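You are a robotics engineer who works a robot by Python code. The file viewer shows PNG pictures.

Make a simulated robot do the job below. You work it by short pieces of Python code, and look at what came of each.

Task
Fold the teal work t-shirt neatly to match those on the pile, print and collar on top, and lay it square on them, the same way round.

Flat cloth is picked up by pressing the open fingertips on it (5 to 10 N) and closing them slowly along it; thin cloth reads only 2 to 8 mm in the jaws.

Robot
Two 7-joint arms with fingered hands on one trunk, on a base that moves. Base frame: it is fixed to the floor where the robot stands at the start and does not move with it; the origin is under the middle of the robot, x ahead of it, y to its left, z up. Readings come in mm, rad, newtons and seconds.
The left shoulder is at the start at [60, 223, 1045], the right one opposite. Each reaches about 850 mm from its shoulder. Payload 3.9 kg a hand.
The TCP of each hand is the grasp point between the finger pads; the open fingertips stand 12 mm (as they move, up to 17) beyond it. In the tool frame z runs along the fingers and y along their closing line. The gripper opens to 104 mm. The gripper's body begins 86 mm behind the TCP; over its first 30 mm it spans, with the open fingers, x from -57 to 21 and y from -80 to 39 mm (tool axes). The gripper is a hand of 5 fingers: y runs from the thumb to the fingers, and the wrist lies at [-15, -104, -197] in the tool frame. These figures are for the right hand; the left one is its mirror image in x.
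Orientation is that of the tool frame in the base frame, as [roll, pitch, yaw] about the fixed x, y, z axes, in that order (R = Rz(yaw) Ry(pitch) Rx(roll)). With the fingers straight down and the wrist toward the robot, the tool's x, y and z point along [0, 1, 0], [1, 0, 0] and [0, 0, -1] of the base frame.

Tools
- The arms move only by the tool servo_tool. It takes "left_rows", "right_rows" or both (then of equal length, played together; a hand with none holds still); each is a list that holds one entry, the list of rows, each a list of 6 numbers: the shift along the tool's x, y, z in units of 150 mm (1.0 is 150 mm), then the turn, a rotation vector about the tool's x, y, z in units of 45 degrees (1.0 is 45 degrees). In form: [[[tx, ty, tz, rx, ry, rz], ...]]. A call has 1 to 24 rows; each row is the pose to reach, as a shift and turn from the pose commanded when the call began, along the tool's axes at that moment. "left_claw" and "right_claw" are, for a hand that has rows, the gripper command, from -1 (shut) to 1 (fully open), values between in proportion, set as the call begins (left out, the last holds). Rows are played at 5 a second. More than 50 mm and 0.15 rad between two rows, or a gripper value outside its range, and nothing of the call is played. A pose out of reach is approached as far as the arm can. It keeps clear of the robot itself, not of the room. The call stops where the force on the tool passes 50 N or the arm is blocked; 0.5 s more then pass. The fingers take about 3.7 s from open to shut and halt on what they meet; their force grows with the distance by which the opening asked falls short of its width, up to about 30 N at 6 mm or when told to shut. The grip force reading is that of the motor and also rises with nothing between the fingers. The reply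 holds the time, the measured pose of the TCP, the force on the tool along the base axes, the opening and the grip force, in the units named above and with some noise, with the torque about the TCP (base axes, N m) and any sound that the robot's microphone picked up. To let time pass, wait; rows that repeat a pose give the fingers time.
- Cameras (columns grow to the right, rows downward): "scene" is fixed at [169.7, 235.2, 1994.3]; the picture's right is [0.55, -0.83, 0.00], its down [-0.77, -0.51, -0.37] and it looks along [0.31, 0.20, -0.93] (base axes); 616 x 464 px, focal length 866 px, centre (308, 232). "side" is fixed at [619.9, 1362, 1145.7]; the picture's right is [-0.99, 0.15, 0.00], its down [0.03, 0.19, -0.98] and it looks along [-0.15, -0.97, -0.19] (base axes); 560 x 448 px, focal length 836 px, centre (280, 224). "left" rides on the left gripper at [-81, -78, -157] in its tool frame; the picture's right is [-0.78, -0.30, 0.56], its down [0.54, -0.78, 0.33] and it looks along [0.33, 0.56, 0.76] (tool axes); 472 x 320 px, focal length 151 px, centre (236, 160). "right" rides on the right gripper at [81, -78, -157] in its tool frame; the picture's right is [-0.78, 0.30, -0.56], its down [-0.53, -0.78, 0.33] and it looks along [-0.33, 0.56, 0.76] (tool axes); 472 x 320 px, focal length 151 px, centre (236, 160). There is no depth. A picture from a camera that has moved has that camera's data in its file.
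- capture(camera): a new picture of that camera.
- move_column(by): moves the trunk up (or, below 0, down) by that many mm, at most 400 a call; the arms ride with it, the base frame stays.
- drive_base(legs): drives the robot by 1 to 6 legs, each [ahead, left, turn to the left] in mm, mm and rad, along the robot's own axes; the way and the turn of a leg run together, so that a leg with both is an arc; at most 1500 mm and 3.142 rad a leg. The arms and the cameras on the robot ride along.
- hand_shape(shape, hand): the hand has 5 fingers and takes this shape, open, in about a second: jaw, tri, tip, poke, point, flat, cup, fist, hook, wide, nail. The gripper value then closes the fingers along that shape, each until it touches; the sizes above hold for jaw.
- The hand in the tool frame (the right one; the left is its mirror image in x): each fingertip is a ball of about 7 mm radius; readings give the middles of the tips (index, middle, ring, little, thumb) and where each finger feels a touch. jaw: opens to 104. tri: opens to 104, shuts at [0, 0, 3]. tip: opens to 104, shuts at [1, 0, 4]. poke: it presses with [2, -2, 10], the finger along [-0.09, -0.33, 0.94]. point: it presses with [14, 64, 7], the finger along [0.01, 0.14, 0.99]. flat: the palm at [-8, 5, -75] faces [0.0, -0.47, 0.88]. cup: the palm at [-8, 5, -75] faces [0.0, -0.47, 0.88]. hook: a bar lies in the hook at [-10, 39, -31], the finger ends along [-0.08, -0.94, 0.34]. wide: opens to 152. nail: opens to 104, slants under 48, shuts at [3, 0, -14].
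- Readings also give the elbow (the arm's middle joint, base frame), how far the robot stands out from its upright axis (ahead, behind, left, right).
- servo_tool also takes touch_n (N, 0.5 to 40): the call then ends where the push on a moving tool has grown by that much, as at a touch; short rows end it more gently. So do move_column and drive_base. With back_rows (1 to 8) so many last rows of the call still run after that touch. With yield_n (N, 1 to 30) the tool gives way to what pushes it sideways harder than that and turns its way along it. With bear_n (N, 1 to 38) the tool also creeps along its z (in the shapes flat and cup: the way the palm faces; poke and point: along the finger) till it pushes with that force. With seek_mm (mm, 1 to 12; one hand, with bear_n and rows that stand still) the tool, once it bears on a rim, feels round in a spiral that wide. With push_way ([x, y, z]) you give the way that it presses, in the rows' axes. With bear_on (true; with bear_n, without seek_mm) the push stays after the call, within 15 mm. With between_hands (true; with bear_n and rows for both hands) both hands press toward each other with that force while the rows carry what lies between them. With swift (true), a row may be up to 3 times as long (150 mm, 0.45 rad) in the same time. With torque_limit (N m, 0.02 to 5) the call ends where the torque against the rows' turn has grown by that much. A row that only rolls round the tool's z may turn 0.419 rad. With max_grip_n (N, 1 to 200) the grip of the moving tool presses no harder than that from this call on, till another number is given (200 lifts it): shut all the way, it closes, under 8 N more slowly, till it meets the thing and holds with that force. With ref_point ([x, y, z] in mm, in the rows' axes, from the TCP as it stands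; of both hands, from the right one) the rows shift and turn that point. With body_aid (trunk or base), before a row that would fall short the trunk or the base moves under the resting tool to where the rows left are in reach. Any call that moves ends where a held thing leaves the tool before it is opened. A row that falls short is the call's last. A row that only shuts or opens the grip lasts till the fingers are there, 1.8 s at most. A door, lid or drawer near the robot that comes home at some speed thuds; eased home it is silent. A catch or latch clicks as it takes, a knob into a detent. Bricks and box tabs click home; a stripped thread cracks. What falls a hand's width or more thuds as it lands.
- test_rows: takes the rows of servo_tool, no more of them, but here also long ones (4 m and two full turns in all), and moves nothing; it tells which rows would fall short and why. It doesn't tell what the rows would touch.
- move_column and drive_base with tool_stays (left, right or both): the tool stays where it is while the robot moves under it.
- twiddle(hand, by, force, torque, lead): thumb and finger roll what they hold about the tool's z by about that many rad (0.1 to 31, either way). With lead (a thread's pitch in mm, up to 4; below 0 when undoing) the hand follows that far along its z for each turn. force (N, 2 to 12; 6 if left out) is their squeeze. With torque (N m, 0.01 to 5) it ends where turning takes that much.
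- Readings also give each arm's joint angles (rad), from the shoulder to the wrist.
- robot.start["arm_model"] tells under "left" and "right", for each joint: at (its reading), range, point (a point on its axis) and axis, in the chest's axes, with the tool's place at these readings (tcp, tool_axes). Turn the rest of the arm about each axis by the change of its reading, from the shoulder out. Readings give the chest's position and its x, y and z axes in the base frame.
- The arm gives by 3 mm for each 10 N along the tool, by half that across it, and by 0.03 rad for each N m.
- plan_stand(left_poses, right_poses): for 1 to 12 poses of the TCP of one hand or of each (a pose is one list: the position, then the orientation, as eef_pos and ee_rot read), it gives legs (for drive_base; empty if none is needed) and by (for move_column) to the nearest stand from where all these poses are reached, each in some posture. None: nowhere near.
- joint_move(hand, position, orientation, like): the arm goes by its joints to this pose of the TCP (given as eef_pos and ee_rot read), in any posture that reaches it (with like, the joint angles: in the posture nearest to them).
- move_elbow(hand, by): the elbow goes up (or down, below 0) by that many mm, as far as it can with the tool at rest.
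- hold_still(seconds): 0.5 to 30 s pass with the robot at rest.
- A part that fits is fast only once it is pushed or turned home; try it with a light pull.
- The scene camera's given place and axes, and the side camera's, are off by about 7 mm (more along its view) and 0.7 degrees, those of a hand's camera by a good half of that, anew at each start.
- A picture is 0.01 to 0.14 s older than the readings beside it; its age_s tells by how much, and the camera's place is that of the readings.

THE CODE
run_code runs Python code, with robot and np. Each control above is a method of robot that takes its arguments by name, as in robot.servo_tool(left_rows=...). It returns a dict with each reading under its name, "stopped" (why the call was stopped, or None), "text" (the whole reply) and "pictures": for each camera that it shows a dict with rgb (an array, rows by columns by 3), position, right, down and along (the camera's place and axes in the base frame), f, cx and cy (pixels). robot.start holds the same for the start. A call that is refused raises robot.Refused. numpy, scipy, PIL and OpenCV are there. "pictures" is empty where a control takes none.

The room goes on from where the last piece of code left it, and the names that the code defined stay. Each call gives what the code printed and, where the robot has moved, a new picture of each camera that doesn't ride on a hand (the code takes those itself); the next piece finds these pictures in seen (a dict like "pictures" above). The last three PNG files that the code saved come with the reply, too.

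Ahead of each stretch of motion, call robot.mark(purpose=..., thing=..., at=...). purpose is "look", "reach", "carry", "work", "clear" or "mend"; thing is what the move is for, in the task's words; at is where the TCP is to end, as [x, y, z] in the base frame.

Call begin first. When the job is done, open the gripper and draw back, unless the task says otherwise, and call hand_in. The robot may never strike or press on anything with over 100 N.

Request:
begin()

```text
The code runs in /workdir/runs/start0.
time: 0.0
left_eef_pos: [311.1, 459.8, 1025.9]
left_ee_rot: [-3.142, 0.002, 1.571]
left_wrist_force: [0.0, 0.0, 0.0]
left_wrist_torque: [0.0, 0.0, 0.0]
left_finger_gap: 103.7
left_gripper_force: 0.0
left_shape: jaw
left_fingertips: [[-5.9, 57.8, 2.4], [11.2, 58.6, 4.1], [28.4, 59.5, 0.0], [43.4, 57.3, -19.4], [0.1, -59.0, 1.8]]
left_joint angles: [-0.824, 1.307, 1.822, 2.131, 1.684, -1.714, 0.307]
left_elbow: [1.0, 544.0, 1014.0]
right_eef_pos: [435.0, 33.7, 1081.0]
right_ee_rot: [-3.14, 0.002, 1.571]
right_wrist_force: [0.0, 0.0, 0.0]
right_wrist_torque: [0.0, 0.0, 0.0]
right_finger_gap: 103.7
right_gripper_force: 0.2
right_shape: jaw
right_fingertips: [[6.3, 58.4, 3.4], [-10.6, 59.5, 3.8], [-28.7, 59.1, 0.4], [-43.2, 57.0, -19.1], [0.2, -59.6, 2.2]]
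right_joint angles: [2.347, 0.244, -1.447, 1.77, -1.588, 1.689, -1.618]
right_elbow: [324.0, -283.0, 1230.0]
trunk travel left (down, up): [-170.0, 221.0]
robot x, y, heading: [-2.1, -0.6, -0.003]
stands out: [510.0, 430.0, 610.0, 340.0]
chest position: [21.0, 2.3, 1051.7]
chest axes: [[0.9847, -0.0004, -0.1742], [0.0, 1.0, -0.0021], [0.1742, 0.0021, 0.9847]]
at 0 s; pictures: scene, side
```

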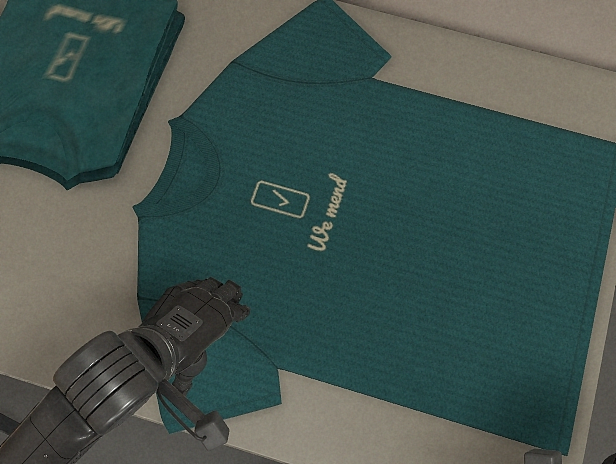

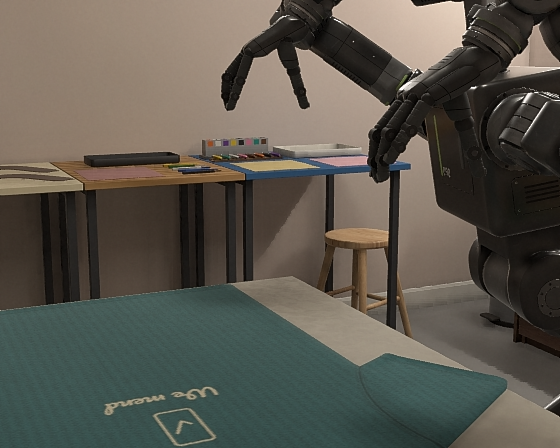

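```python
from PIL import Image
import json
print(robot.start.keys())
for k,v in robot.start.items():
    if k not in ('pictures','text'): print(k, v)
P={}
for c in ['scene','side','left','right']:
    r=robot.capture(camera=c)
    p=r['pictures'][c]; P[c]=p
    print(c,{k:v for k,v in p.items() if k!='rgb'})
def save(p,name,s=2):
    im=Image.fromarray(np.asarray(p['rgb']).astype(np.uint8))
    im=im.resize((im.width*s,im.height*s),Image.LANCZOS); im.save(name)
save(P['scene'],'scene0.png'); save(P['left'],'left0.png',3); save(P['right'],'right0.png',3)
```

```text
dict_keys(['stopped', 'text', 'time', 'left_eef_pos', 'left_ee_rot', 'left_wrist_force', 'left_wrist_torque', 'left_finger_gap', 'left_gripper_force', 'left_shape', 'left_fingertips', 'left_joint angles', 'left_elbow', 'right_eef_pos', 'right_ee_rot', 'right_wrist_force', 'right_wrist_torque', 'right_finger_gap', 'right_gripper_force', 'right_shape', 'right_fingertips', 'right_joint angles', 'right_elbow', 'trunk travel left (down, up)', 'robot x, y, heading', 'stands out', 'chest position', 'chest axes', 'pictures', 'arm_model'])
stopped None
time 0.0
left_eef_pos [311.1, 459.8, 1025.9]
left_ee_rot [-3.142, 0.002, 1.571]
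left_wrist_force [0.0, 0.0, 0.0]
left_wrist_torque [0.0, 0.0, 0.0]
left_finger_gap 103.7
left_gripper_force 0.0
left_shape jaw
left_fingertips [[-5.9, 57.8, 2.4], [11.2, 58.6, 4.1], [28.4, 59.5, 0.0], [43.4, 57.3, -19.4], [0.1, -59.0, 1.8]]
left_joint angles [-0.824, 1.307, 1.822, 2.131, 1.684, -1.714, 0.307]
left_elbow [1.0, 544.0, 1014.0]
right_eef_pos [435.0, 33.7, 1081.0]
right_ee_rot [-3.14, 0.002, 1.571]
right_wrist_force [0.0, 0.0, 0.0]
right_wrist_torque [0.0, 0.0, 0.0]
right_finger_gap 103.7
right_gripper_force 0.2
right_shape jaw
right_fingertips [[6.3, 58.4, 3.4], [-10.6, 59.5, 3.8], [-28.7, 59.1, 0.4], [-43.2, 57.0, -19.1], [0.2, -59.6, 2.2]]
right_joint angles [2.347, 0.244, -1.447, 1.77, -1.588, 1.689, -1.618]
right_elbow [324.0, -283.0, 1230.0]
trunk travel left (down, up) [-170.0, 221.0]
robot x, y, heading [-2.1, -0.6, -0.003]
stands out [510.0, 430.0, 610.0, 340.0]
chest position [21.0, 2.3, 1051.7]
chest axes [[0.9847, -0.0004, -0.1742], [0.0, 1.0, -0.0021], [0.1742, 0.0021, 0.9847]]
arm_model {'left': {'at': [-0.8231, 1.30795, 1.82282, 2.13192, 1.68407, -1.71461, 0.30753], 'range': [[-1.15192, 2.96706], [-0.40143, 2.56563], [-2.56563, 2.56563], [0.03491, 2.51327], [-2.86234, 2.86234], [-2.00713, 2.00713], [-3.00197, 3.00197]], 'point': [[39.3, 151.3, 0.9], [39.2, 220.8, 1.0], [20.5, 315.8, -16.2], [-12.9, 542.3, -39.8], [41.4, 532.0, 42.1], [152.0, 469.9, 203.9], [192.3, 470.0, 166.4]], 'axis': [[0.0004, -1.0, -0.0021], [0.6803, 0.0018, -0.7329], [0.1908, -0.966, 0.1747], [0.8353, 0.0663, -0.5458], [-0.5381, 0.3023, -0.7868], [-0.2065, -0.9523, -0.2246], [-0.7317, -0.0021, 0.6817]], 'slides': [False, False, False, False, False, False, False], 'tcp': [289.2, 455.4, 27.8], 'tool_axes': [[0.0001, 1.0, 0.0032], [0.9847, -0.0007, 0.1741], [0.1741, 0.0032,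 -0.9847]]}, 'right': {'at': [2.34799, 0.24365, -1.4474, 1.77011, -1.5879, 1.68896, -1.61792], 'range': [[-1.15192, 2.96706], [-0.40143, 2.56563], [-2.56563, 2.56563], [0.03491, 2.51327], [-2.86234, 2.86234], [-2.00713, 2.00713], [-3.00197, 3.00197]], 'point': [[39.4, -155.8, 0.2], [39.4, -225.3, 0.1], [107.4, -249.1, 66.9], [267.6, -285.5, 228.1], [276.2, -190.5, 253.9], [265.0, 13.4, 278.1], [305.2, 13.6, 240.6]], 'axis': [[0.0004, -1.0, -0.0021], [0.7017, 0.0018, -0.7124], [0.6915, -0.2425, 0.6805], [-0.7175, -0.1211, 0.6859], [-0.0547, 0.9915, 0.1178], [-0.682, 0.0491, -0.7297], [0.7307, 0.0026, -0.6827]], 'slides': [False, False, False, False, False, False, False], 'tcp': [401.9, 29.1, 101.9], 'tool_axes': [[-0.0006, 1.0, 0.0032], [0.985, 0.0, 0.1727], [0.1727, 0.0033, -0.985]]}}
scene {'position': array([ 169.7,  235.2, 1994.3]), 'right': array([ 0.5523, -0.8336,  0.    ]), 'down': array([-0.7743, -0.513 , -0.3706]), 'along': array([ 0.309 ,  0.2047, -0.9288]), 'f': 865.8, 'cx': 308.0, 'cy': 232.0, 'age_s': 0.1}
side {'position': array([ 619.9, 1362. , 1145.7]), 'right': array([-0.9879,  0.1549,  0.    ]), 'down': array([ 0.03  ,  0.1915, -0.981 ]), 'along': array([-0.1519, -0.9692, -0.1938]), 'f': 836.0, 'cx': 280.0, 'cy': 224.0, 'age_s': 0.115}
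left {'position': array([ 232.8,  377.7, 1182.7]), 'right': array([-0.297 , -0.7752, -0.5575]), 'down': array([-0.7755,  0.5365, -0.3328]), 'along': array([ 0.5571,  0.3335, -0.7605]), 'f': 151.3, 'cx': 236.0, 'cy': 160.0, 'age_s': 0.099}
right {'position': array([ 356.2,  113.8, 1237.5]), 'right': array([ 0.2954, -0.7768,  0.556 ]), 'down': array([-0.7778, -0.5336, -0.3322]), 'along': array([ 0.5548, -0.3343, -0.7619]), 'f': 151.3, 'cx': 236.0, 'cy': 160.0, 'age_s': 0.128}
at 0 s; pictures: scene0.png, left0.png, right0.png
```

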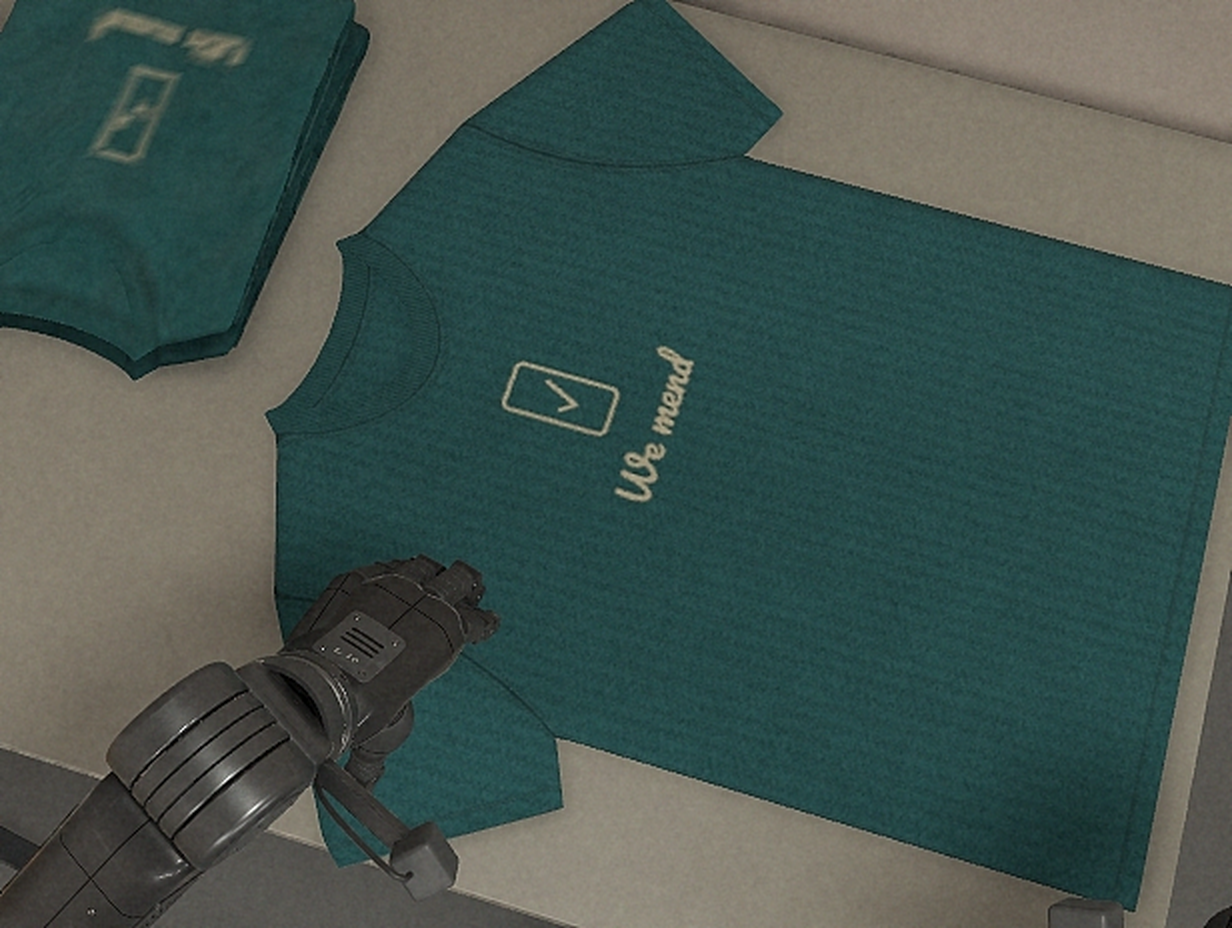

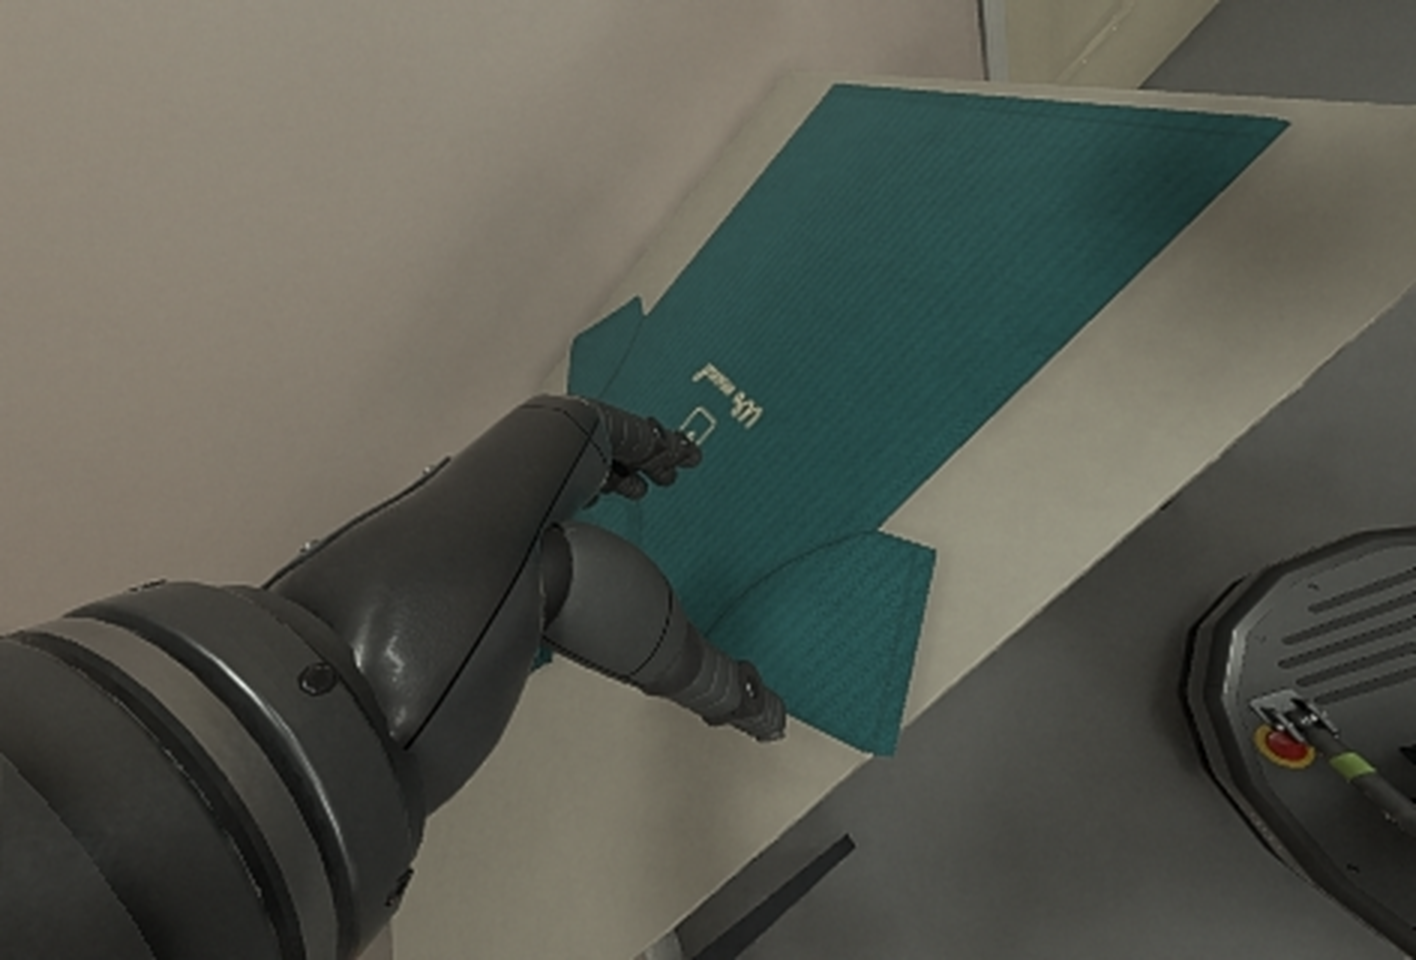

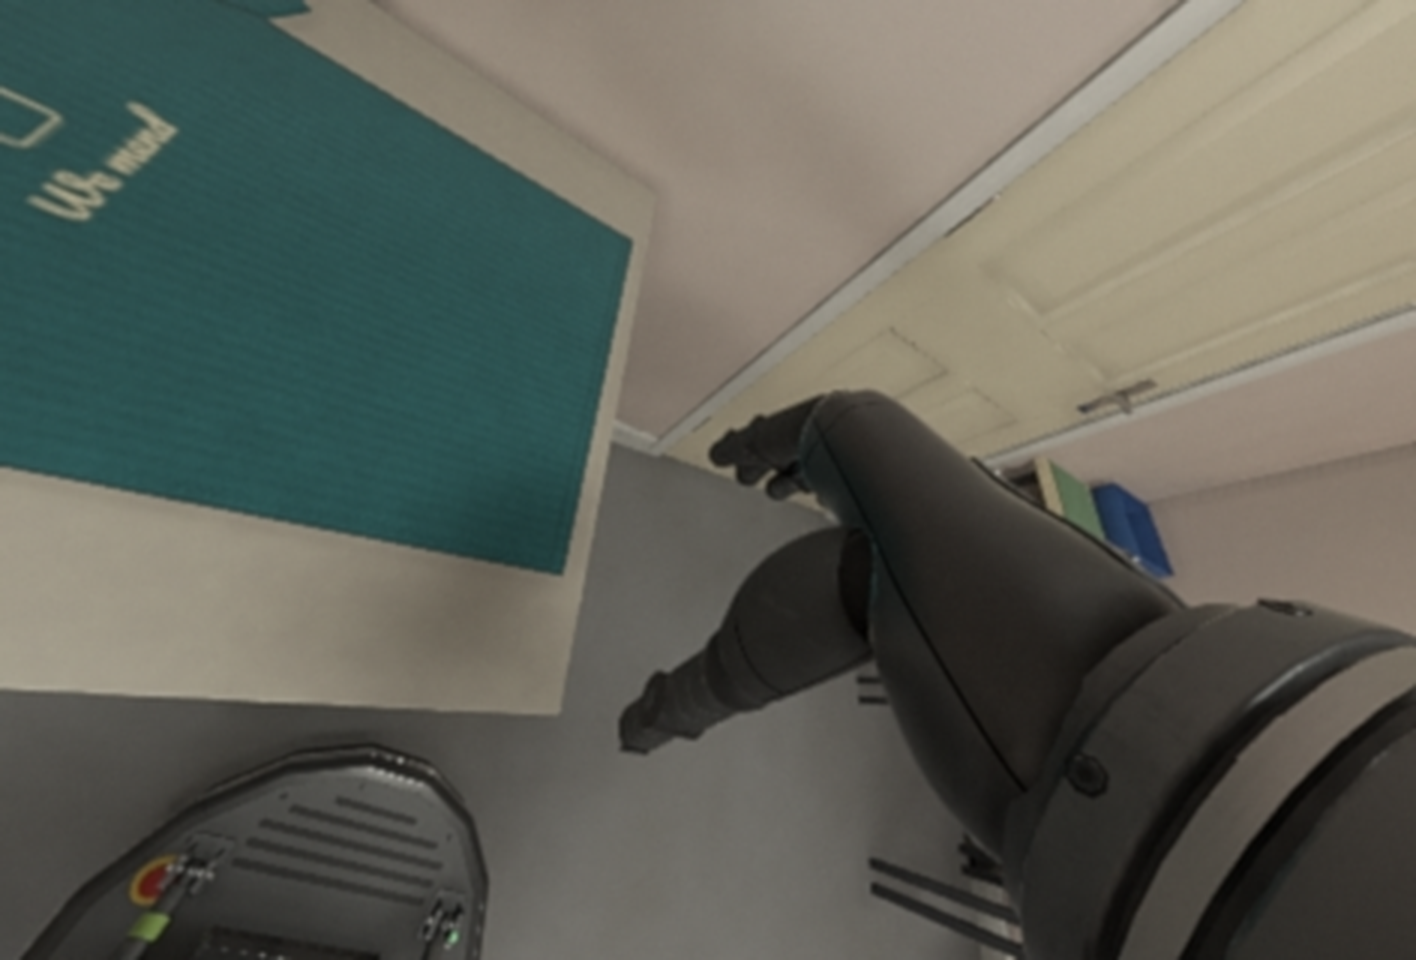

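```python
import cv2
def ray(p,u,v):
    d=np.array(p['along'])+np.array(p['right'])*(u-p['cx'])/p['f']+np.array(p['down'])*(v-p['cy'])/p['f']
    return np.array(p['position'],float),d/np.linalg.norm(d)
def tri(obs):
    A=np.zeros((3,3));b=np.zeros(3)
    for p,u,v in obs:
        o,d=ray(p,u,v);M=np.eye(3)-np.outer(d,d);A+=M;b+=M@o
    x=np.linalg.solve(A,b)
    return x.round(1),[round(float(np.linalg.norm(np.cross(x-ray(p,u,v)[0],ray(p,u,v)[1]))),1) for p,u,v in obs]
def onz(p,u,v,z):
    o,d=ray(p,u,v);return o+d*(z-o[2])/d[2]
def proj(p,X):
    X=np.asarray(X,float)-np.array(p['position'])
    a=X@np.array(p['along'])
    return p['cx']+p['f']*(X@np.array(p['right']))/a,p['cy']+p['f']*(X@np.array(p['down']))/a,a
S,D,L,Rr=P['scene'],P['side'],P['left'],P['right']
print('hem near',tri([(S,567,455.5),(L,1290/3,122/3),(Rr,563/3,574/3),(D,232,284)]))
print('hem far',tri([(L,835/3,84/3),(Rr,633/3,240/3)]))
print('near armpit',tri([(S,278,369),(L,879/3,529/3),(D,360,366)]))
print('near cuff low',tri([(S,282,403),(L,936/3,550/3),(D,385,353)]))
print('near cuff top',tri([(S,168,433),(L,893/3,756/3),(D,507,378)]))
print('far cuff low',tri([(S,391.5,57),(L,638/3,296/3),(Rr,311/3,13/3)]))
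print('table corner',tri([(Rr,560/3,714/3),(D,294,276)]))
save(D,'side0.png',2)
```

```text
hem near (array([492.2,  24.2, 781.7]), [2.6, 3.6, 0.9, 2.7])
hem far (array([945.6, 161.7, 798.1]), [3.2, 3.2])
near armpit (array([375.7, 420.6, 778.7]), [2.2, 3.7, 2.3])
near cuff low (array([336.8, 389.6, 782.1]), [1.8, 2.7, 3.6])
near cuff top (array([218.6, 496.2, 781.9]), [2.5, 3.5, 1.1])
far cuff low (array([898.6, 553.2, 791.3]), [3.4, 4.4, 2.4])
table corner (array([378.3, -34. , 773.4]), [1.9, 1.9])
at 0 s; pictures: side0.png
```

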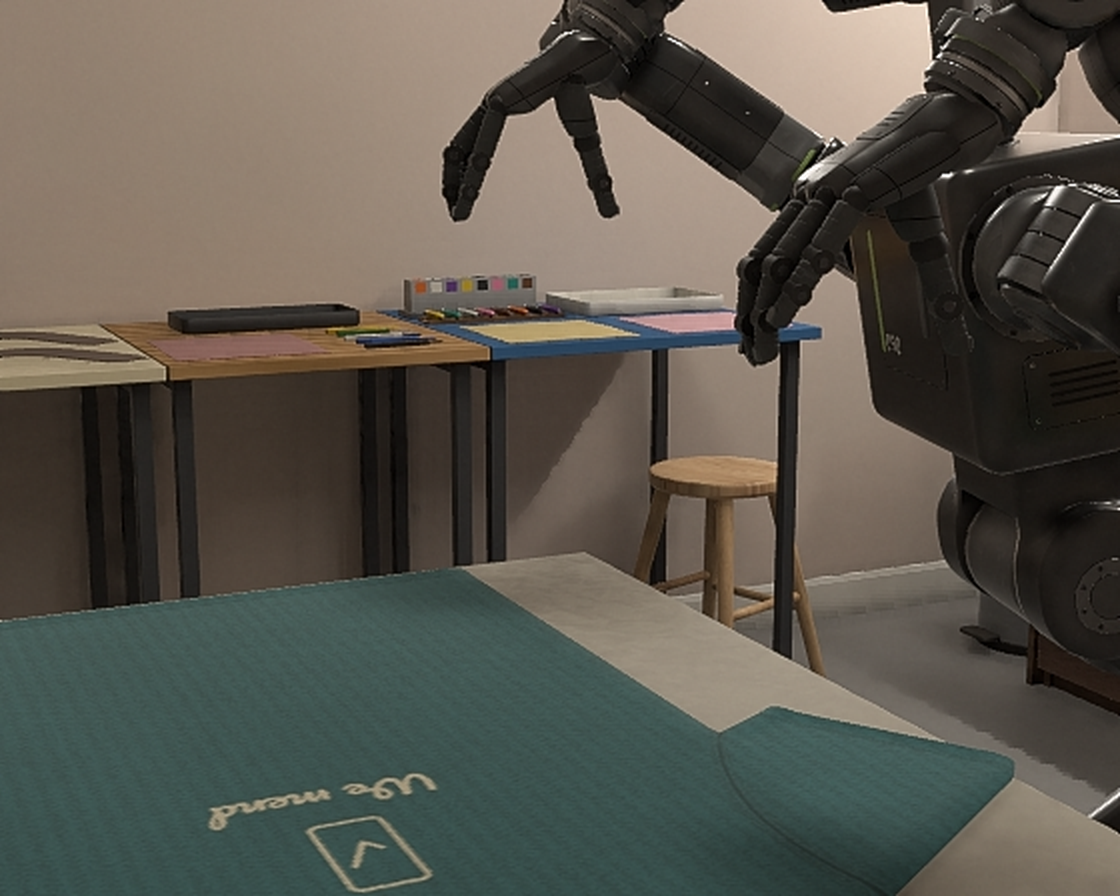

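```python
def rect(p,z,x0,x1,y0,y1,s=1.0,O=(0,0),th=0.0,grid=100):
    # picture: up = +x', left = +y' in frame (O,th)
    H=int((x1-x0)*s);W=int((y1-y0)*s)
    xs=x1-(np.arange(H)+.5)/s; ys=y1-(np.arange(W)+.5)/s
    Y,X=np.meshgrid(ys,xs)
    c,sn=np.cos(th),np.sin(th)
    Pw=np.stack([O[0]+c*X-sn*Y,O[1]+sn*X+c*Y,np.full_like(X,z)],-1)
    u,v,a=proj(p,Pw)
    u=np.where(a>1,u,-10);v=np.where(a>1,v,-10)
    im=cv2.remap(np.asarray(p['rgb']).astype(np.uint8),(u-.5).astype(np.float32),(v-.5).astype(np.float32),cv2.INTER_CUBIC)
    im=np.clip(im.astype(float)*1.35,0,255).astype(np.uint8)
    if grid:
        ov=im.copy()
        for x in range(int(np.ceil(x0/grid))*grid,int(x1)+1,grid):
            r=int((x1-x)*s);cv2.line(ov,(0,r),(W,r),(255,255,0),1)
        for y in range(int(np.ceil(y0/grid))*grid,int(y1)+1,grid):
            r=int((y1-y)*s);cv2.line(ov,(r,0),(r,H),(255,255,0),1)
        im=(0.72*im+0.28*ov).astype(np.uint8)
        for x in range(int(np.ceil(x0/grid))*grid,int(x1)+1,grid):
            cv2.putText(im,str(x),(2,int((x1-x)*s)-2),0,0.42,(255,255,0),1)
        for y in range(int(np.ceil(y0/grid))*grid,int(y1)+1,grid):
            cv2.putText(im,str(y),(int((y1-y)*s)+2,12),0,0.42,(255,255,0),1)
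    return im
Image.fromarray(rect(S,780,50,1150,-150,1350)).save('top_scene.png')
Image.fromarray(rect(L,780,50,1150,-150,1350)).save('top_left.png')
Image.fromarray(rect(Rr,780,50,1150,-150,1350)).save('top_right.png')
```

```text
at 0 s; pictures: top_scene.png, top_left.png, top_right.png
```

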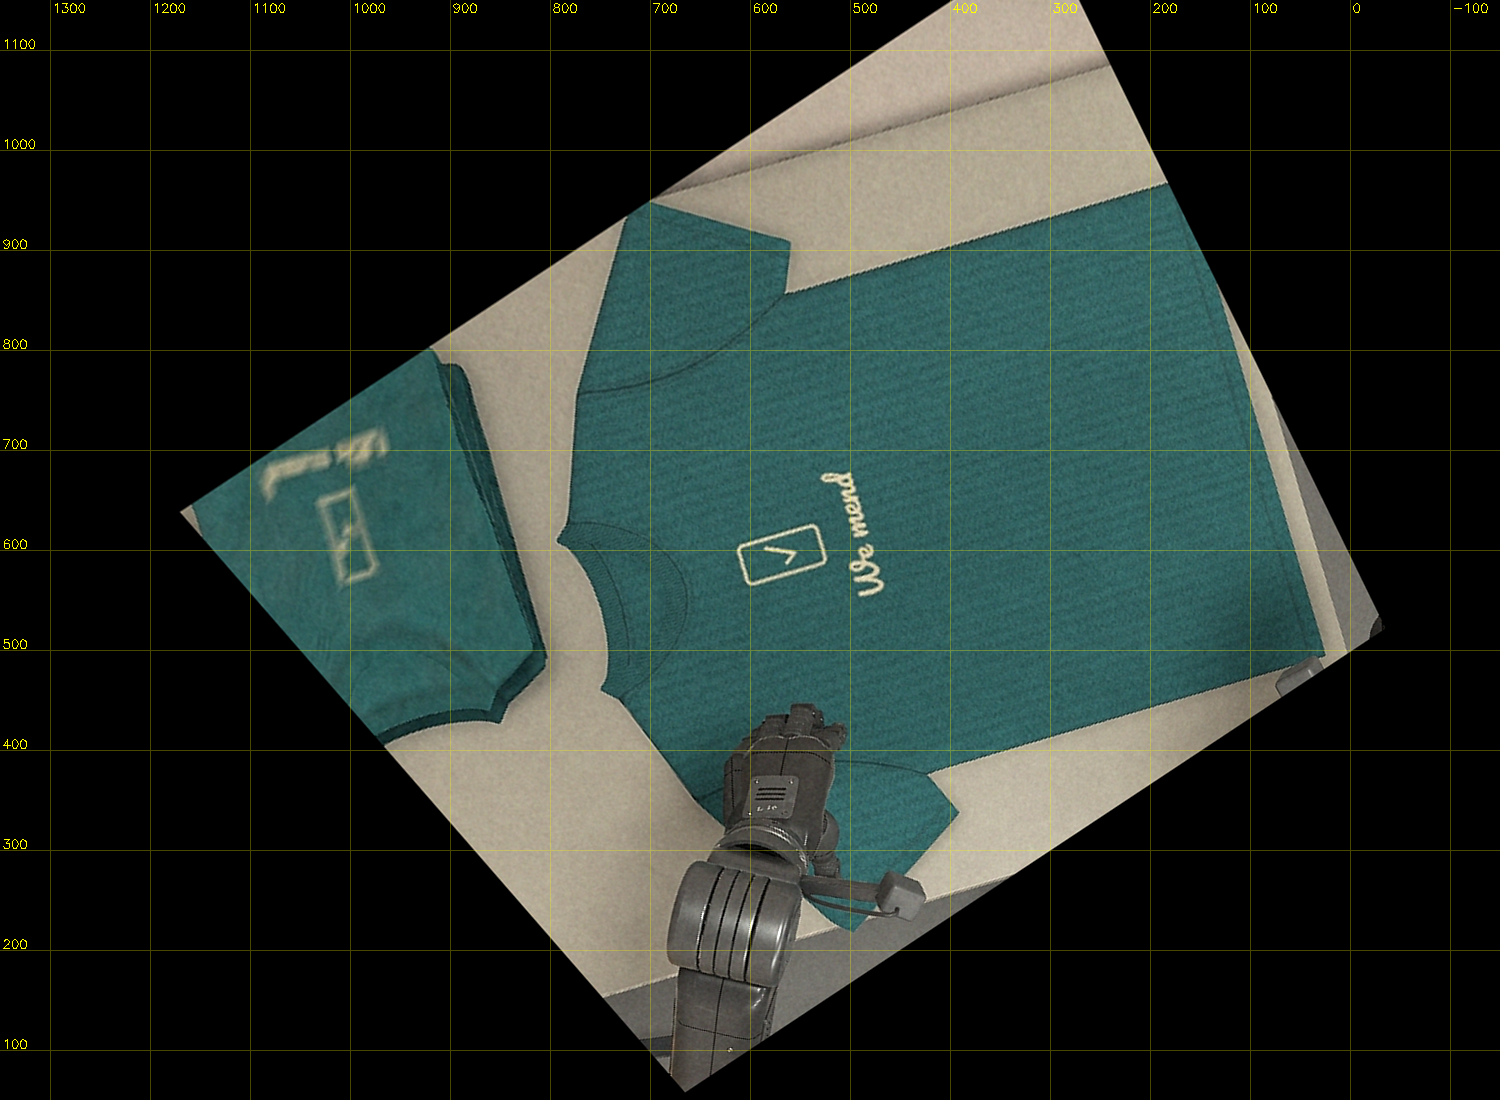

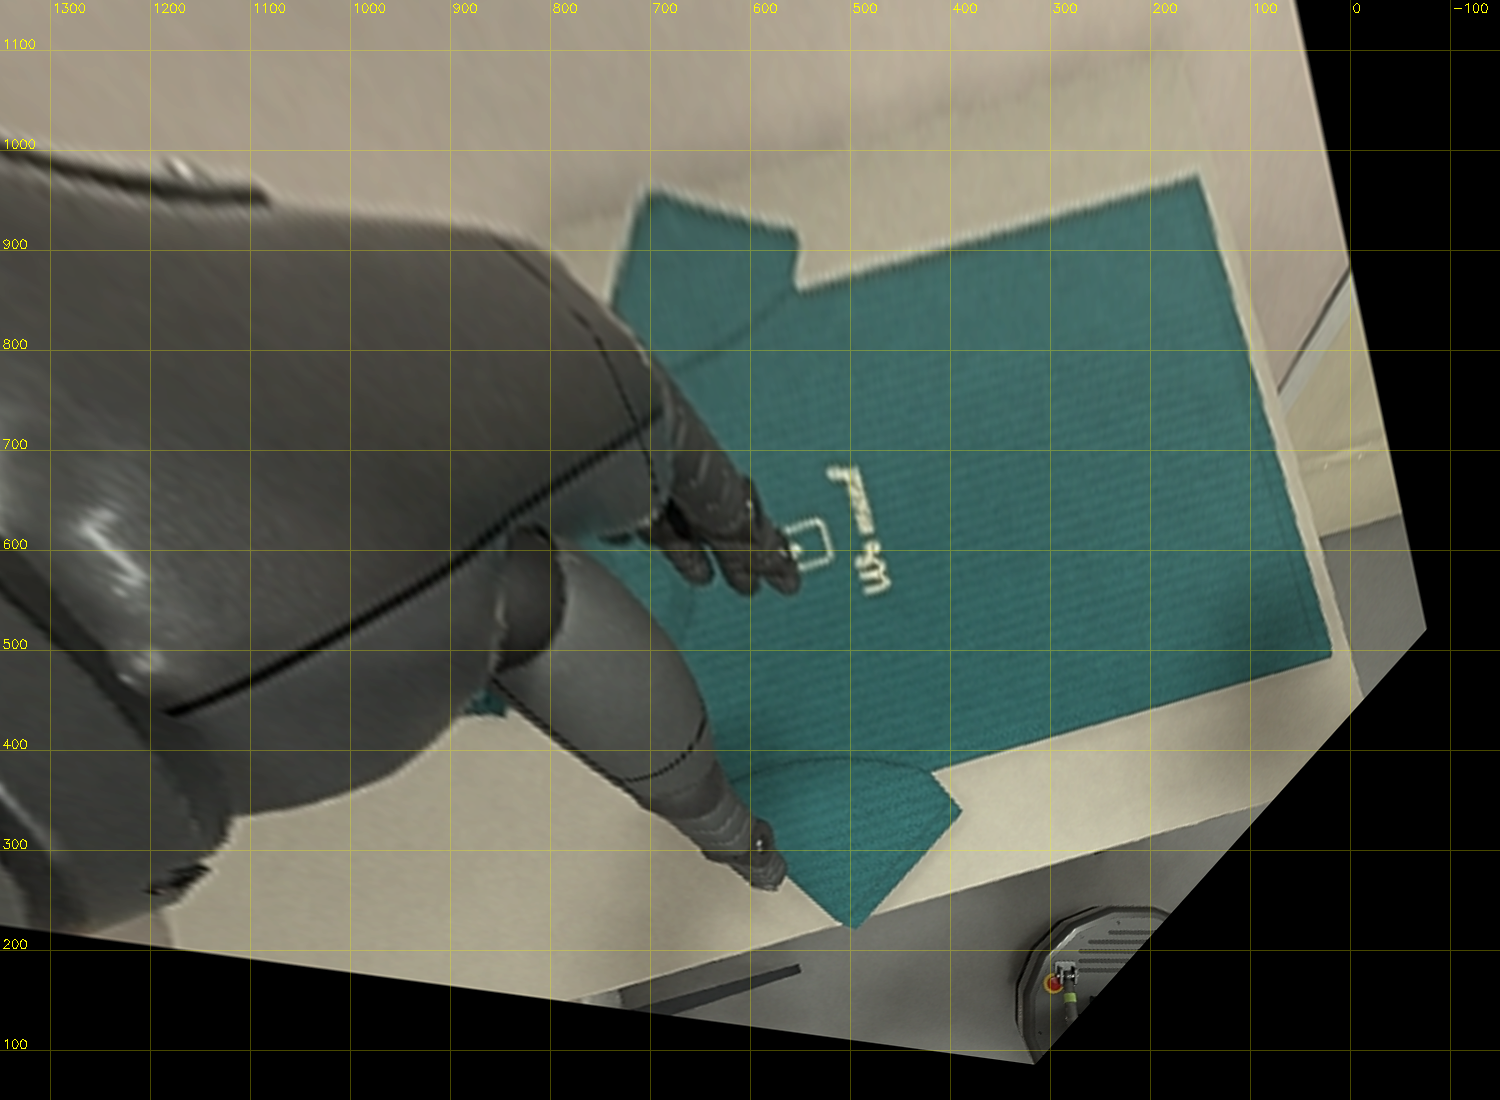

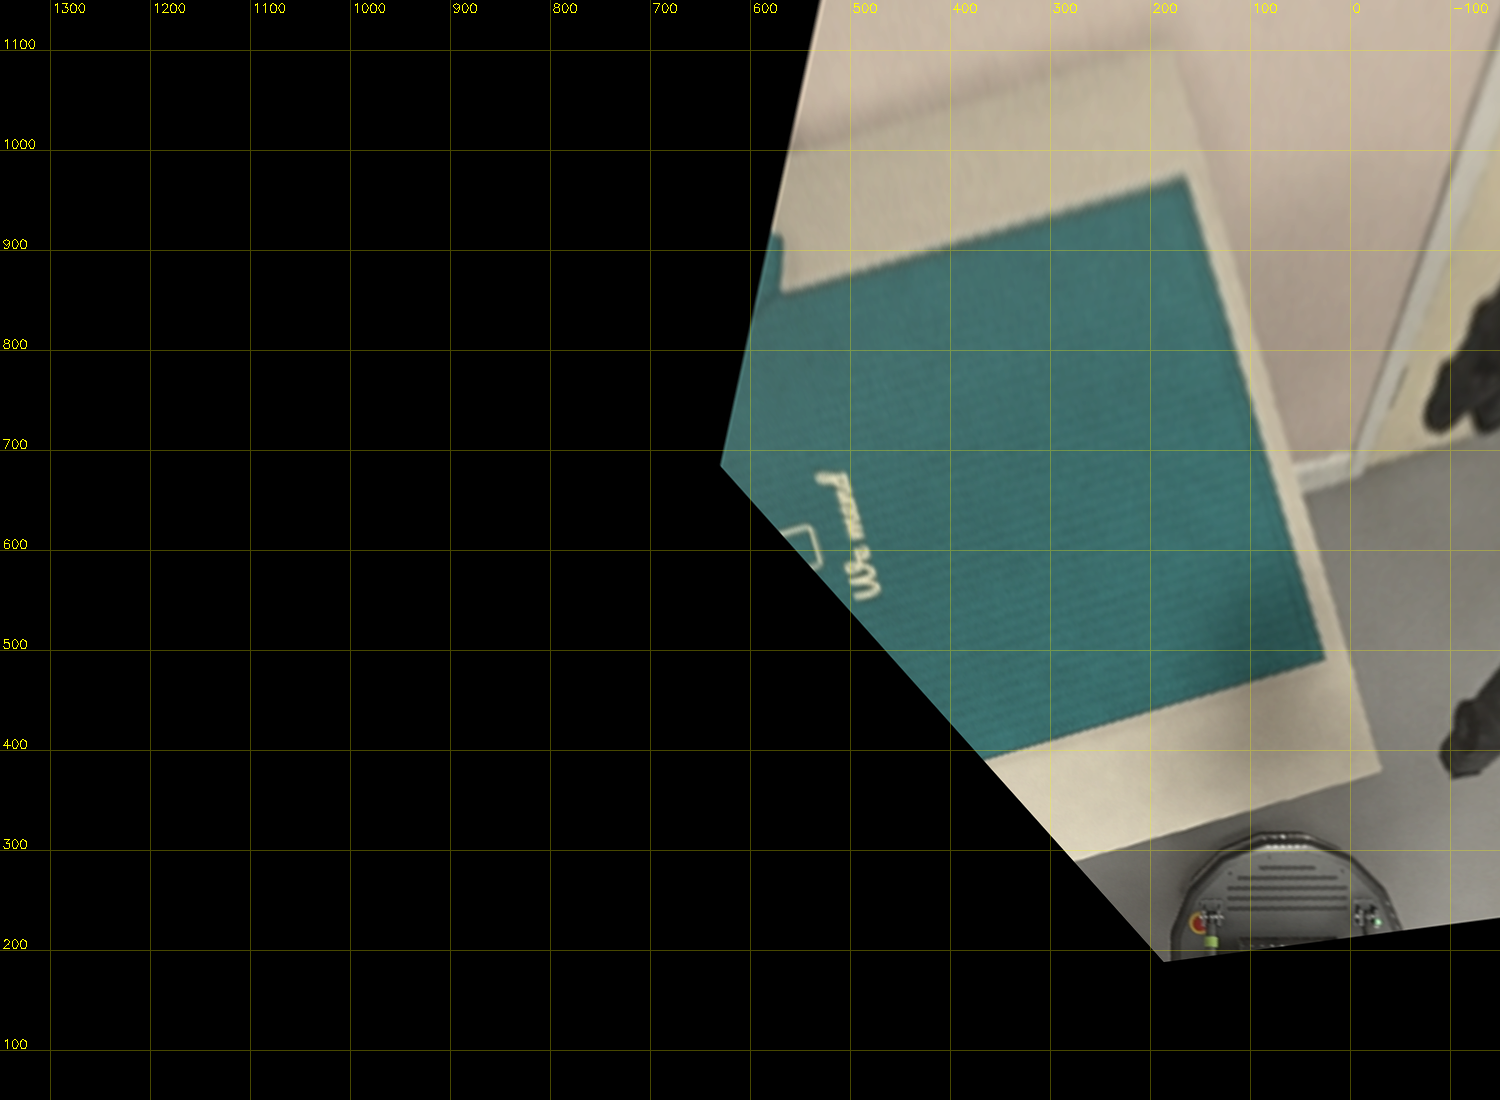

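```python
def avgcap(c,n=6):
    ps=[robot.capture(camera=c)['pictures'][c] for _ in range(n)]
    p=dict(ps[-1]); p['rgb']=np.mean([np.asarray(q['rgb'],float) for q in ps],0)
    return p
S=avgcap('scene'); L=avgcap('left')
a=onz(S,278,369,780);b=onz(S,567,455.5,780);print(a,b,np.arctan2(*(a-b)[[1,0]])-np.pi/2)
a=onz(S,373,78,780);b=onz(S,615,143,780);print(a,b,np.arctan2(*(a-b)[[1,0]])-np.pi/2)
TH=0.283;O=np.array([380.,-32.])
Image.fromarray(rect(S,780,-100,820,-60,1260,s=1.2,O=O,th=TH,grid=50)).save('a.png')
def crop(p,u0,v0,u1,v1,s,name,g=1.5):
    im=np.clip(np.asarray(p['rgb'],float)[v0:v1,u0:u1]*g,0,255).astype(np.uint8)
    Image.fromarray(im).resize(((u1-u0)*s,(v1-v0)*s),Image.BICUBIC).save(name)
crop(S,0,0,260,240,5,'b.png',2.0)
crop(L,100,230,340,320,6,'c.png',1.8)
```

```text
[375.48682536 422.62470589 780.        ] [494.87242355  25.28985713 780.        ] 0.29188422914972256
[856.70956131 563.60541954 780.        ] [966.4577935  183.19206848 780.        ] 0.28087075698737074
at 0 s; pictures: a.png, b.png, c.png
```

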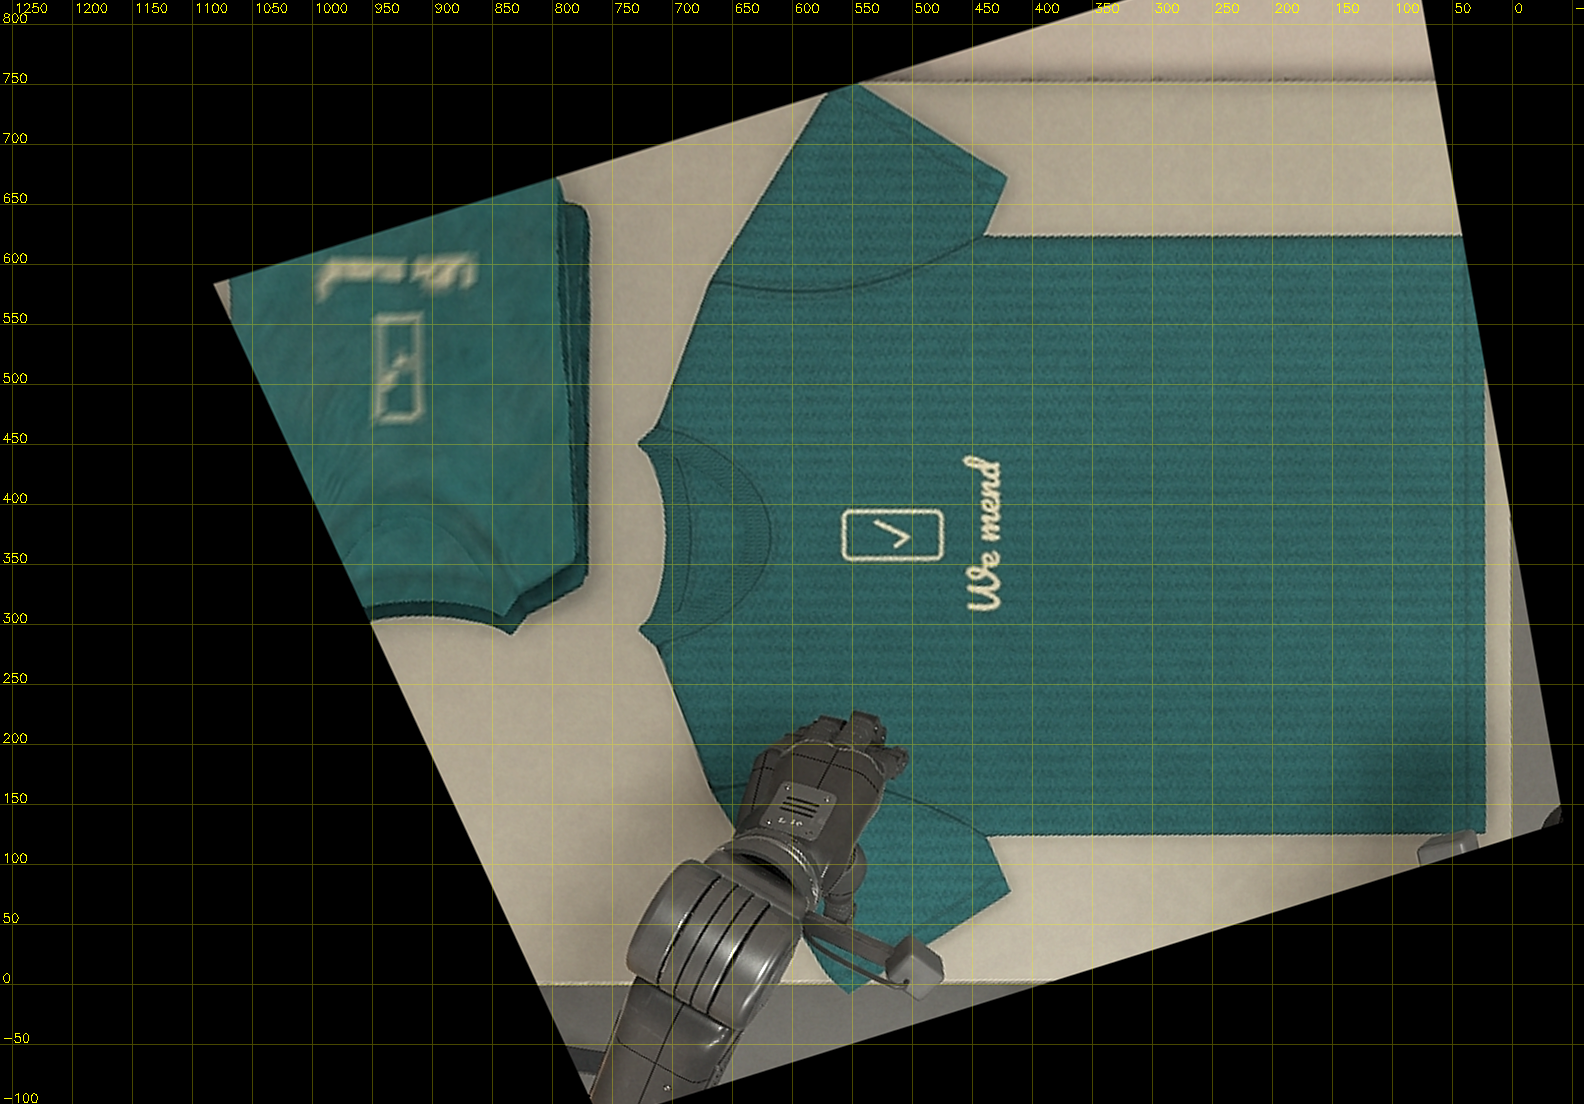

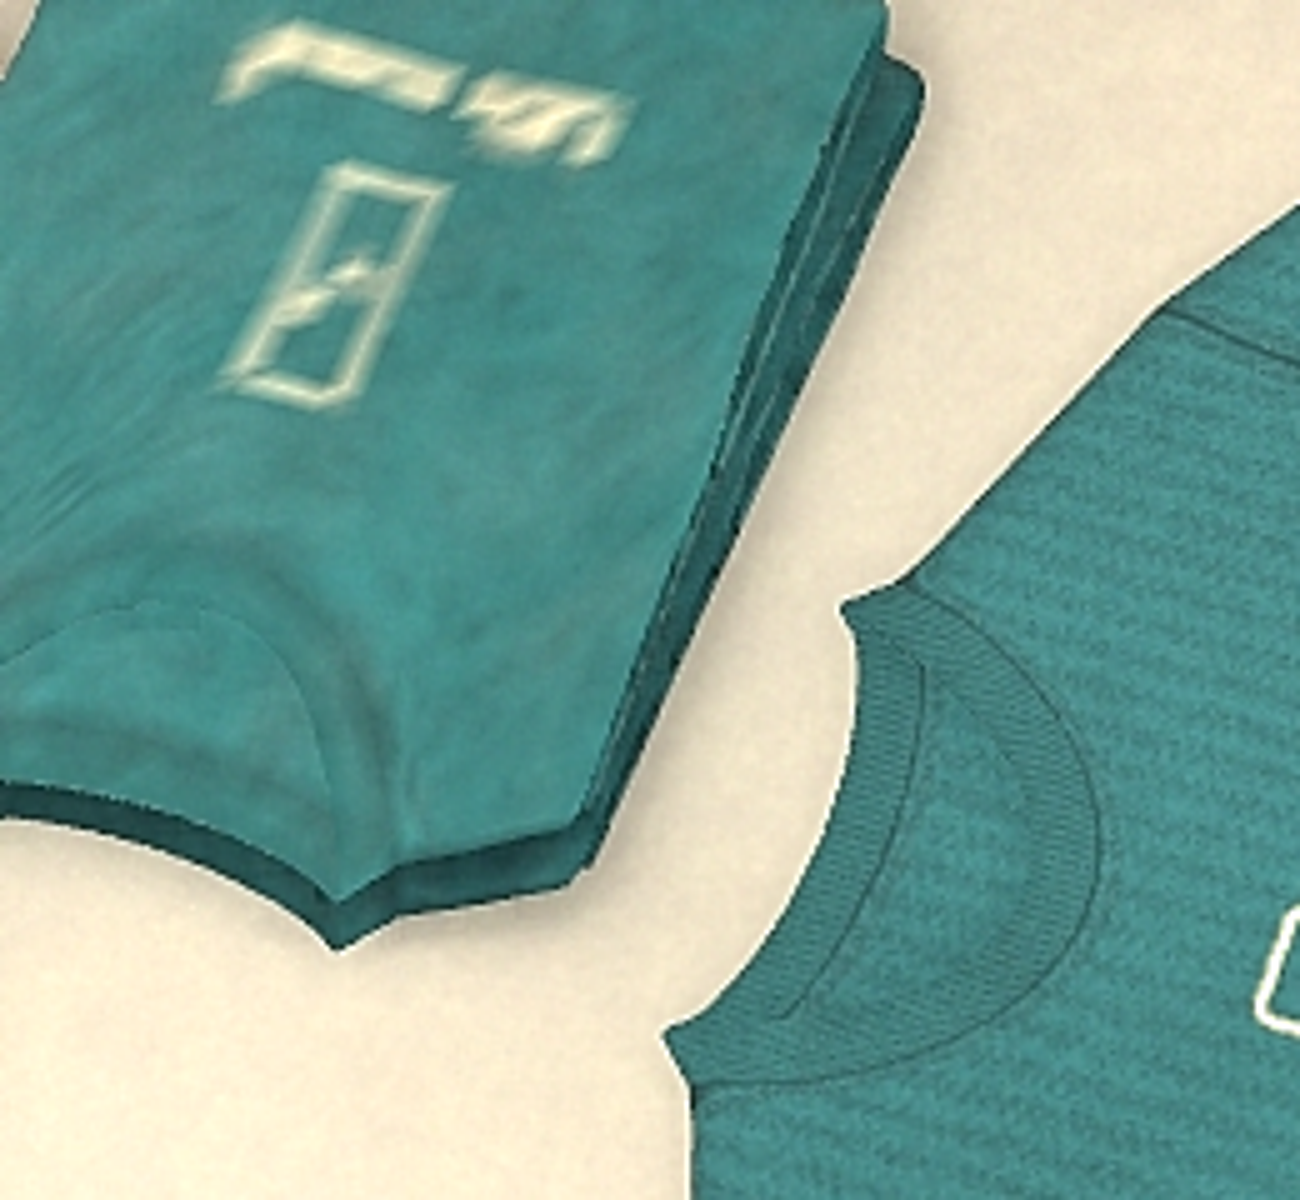

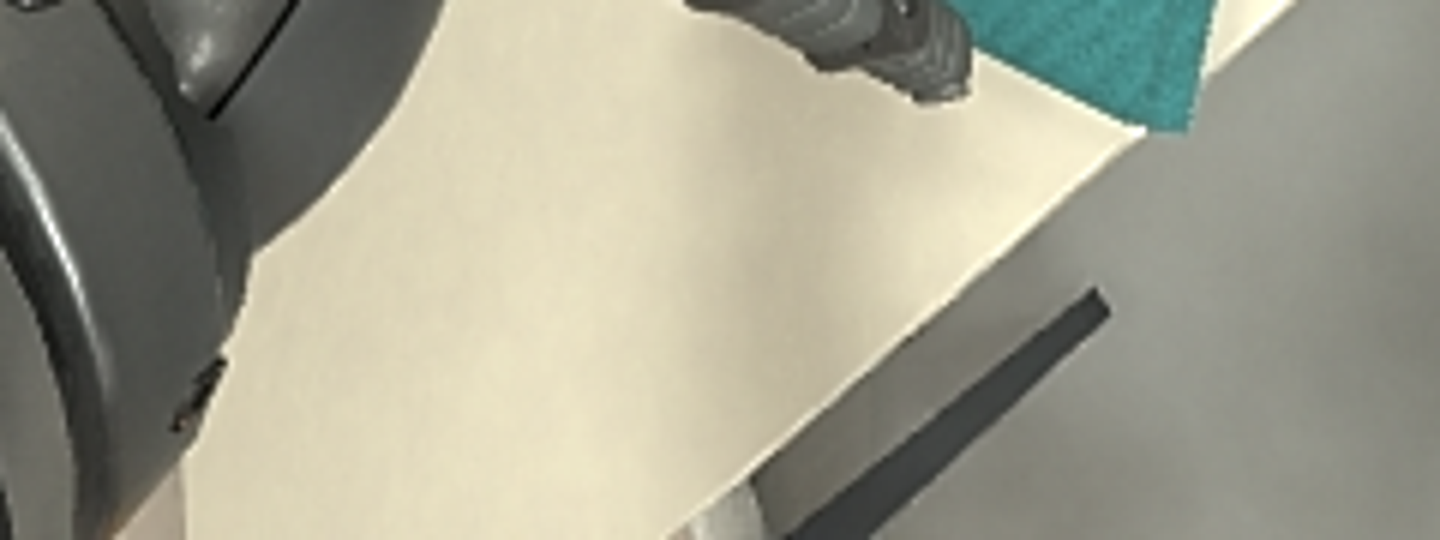

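```python
from scipy.spatial.transform import Rotation as Ro, Slerp
ZT=780.
def Rz(a): return Ro.from_euler('z',a).as_matrix()
def Ry(a): return Ro.from_euler('y',a).as_matrix()
def Rx(a): return Ro.from_euler('x',a).as_matrix()
R0=np.array([[0,1,0],[1,0,0],[0,0,-1.]]).T
def W(x,y,z): return Rz(TH)@np.array([x,y,z],float)+np.array([O[0],O[1],0])
def Tb(p): return Rz(-TH)@(np.asarray(p,float)-np.array([O[0],O[1],0]))
def RT(yaw=0,tilt=0,roll=0): return Rz(TH+np.radians(yaw))@Ry(-np.radians(tilt))@Rx(np.radians(roll))@R0
def pl(p,R): return [float(v) for v in p]+[float(v) for v in Ro.from_matrix(R).as_euler('xyz')]
def stand(lp,rp):
    kw={}
    if lp: kw['left_poses']=[pl(*q) for q in lp]
    if rp: kw['right_poses']=[pl(*q) for q in rp]
    r=robot.plan_stand(**kw); 
    return r
r=stand([(W(509,670,792),RT()),(W(239,670,792),RT())],[(W(509,47,792),RT()),(W(239,47,792),RT())])
print(r['text']); print({k:v for k,v in r.items() if k!='text'})
r=stand([(W(630,1020,835),RT()),(W(310,1020,1180),RT())],[(W(630,810,835),RT()),(W(310,810,1180),RT())])
print(r['text'])
print(Tb([0,0,0]),Tb(S['position']),Tb(D['position']))
crop(S,0,370,100,464,10,'a.png',2.5)
```

```text
legs: [[150.0, 225.0, 0.0], [0.0, 0.0, 0.262]]
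by: 0.0
{'stopped': None, 'legs': [[150.0, 225.0, 0.0], [0.0, 0.0, 0.262]], 'by': 0.0, 'pictures': {}}
legs: None
by: None
[-355.94877605  136.83738097    0.        ] [-127.32241878  315.29499152 1994.3       ] [ 619.61443762 1271.56044241 1145.7       ]
at 0 s; pictures: scene, side, a.png
```

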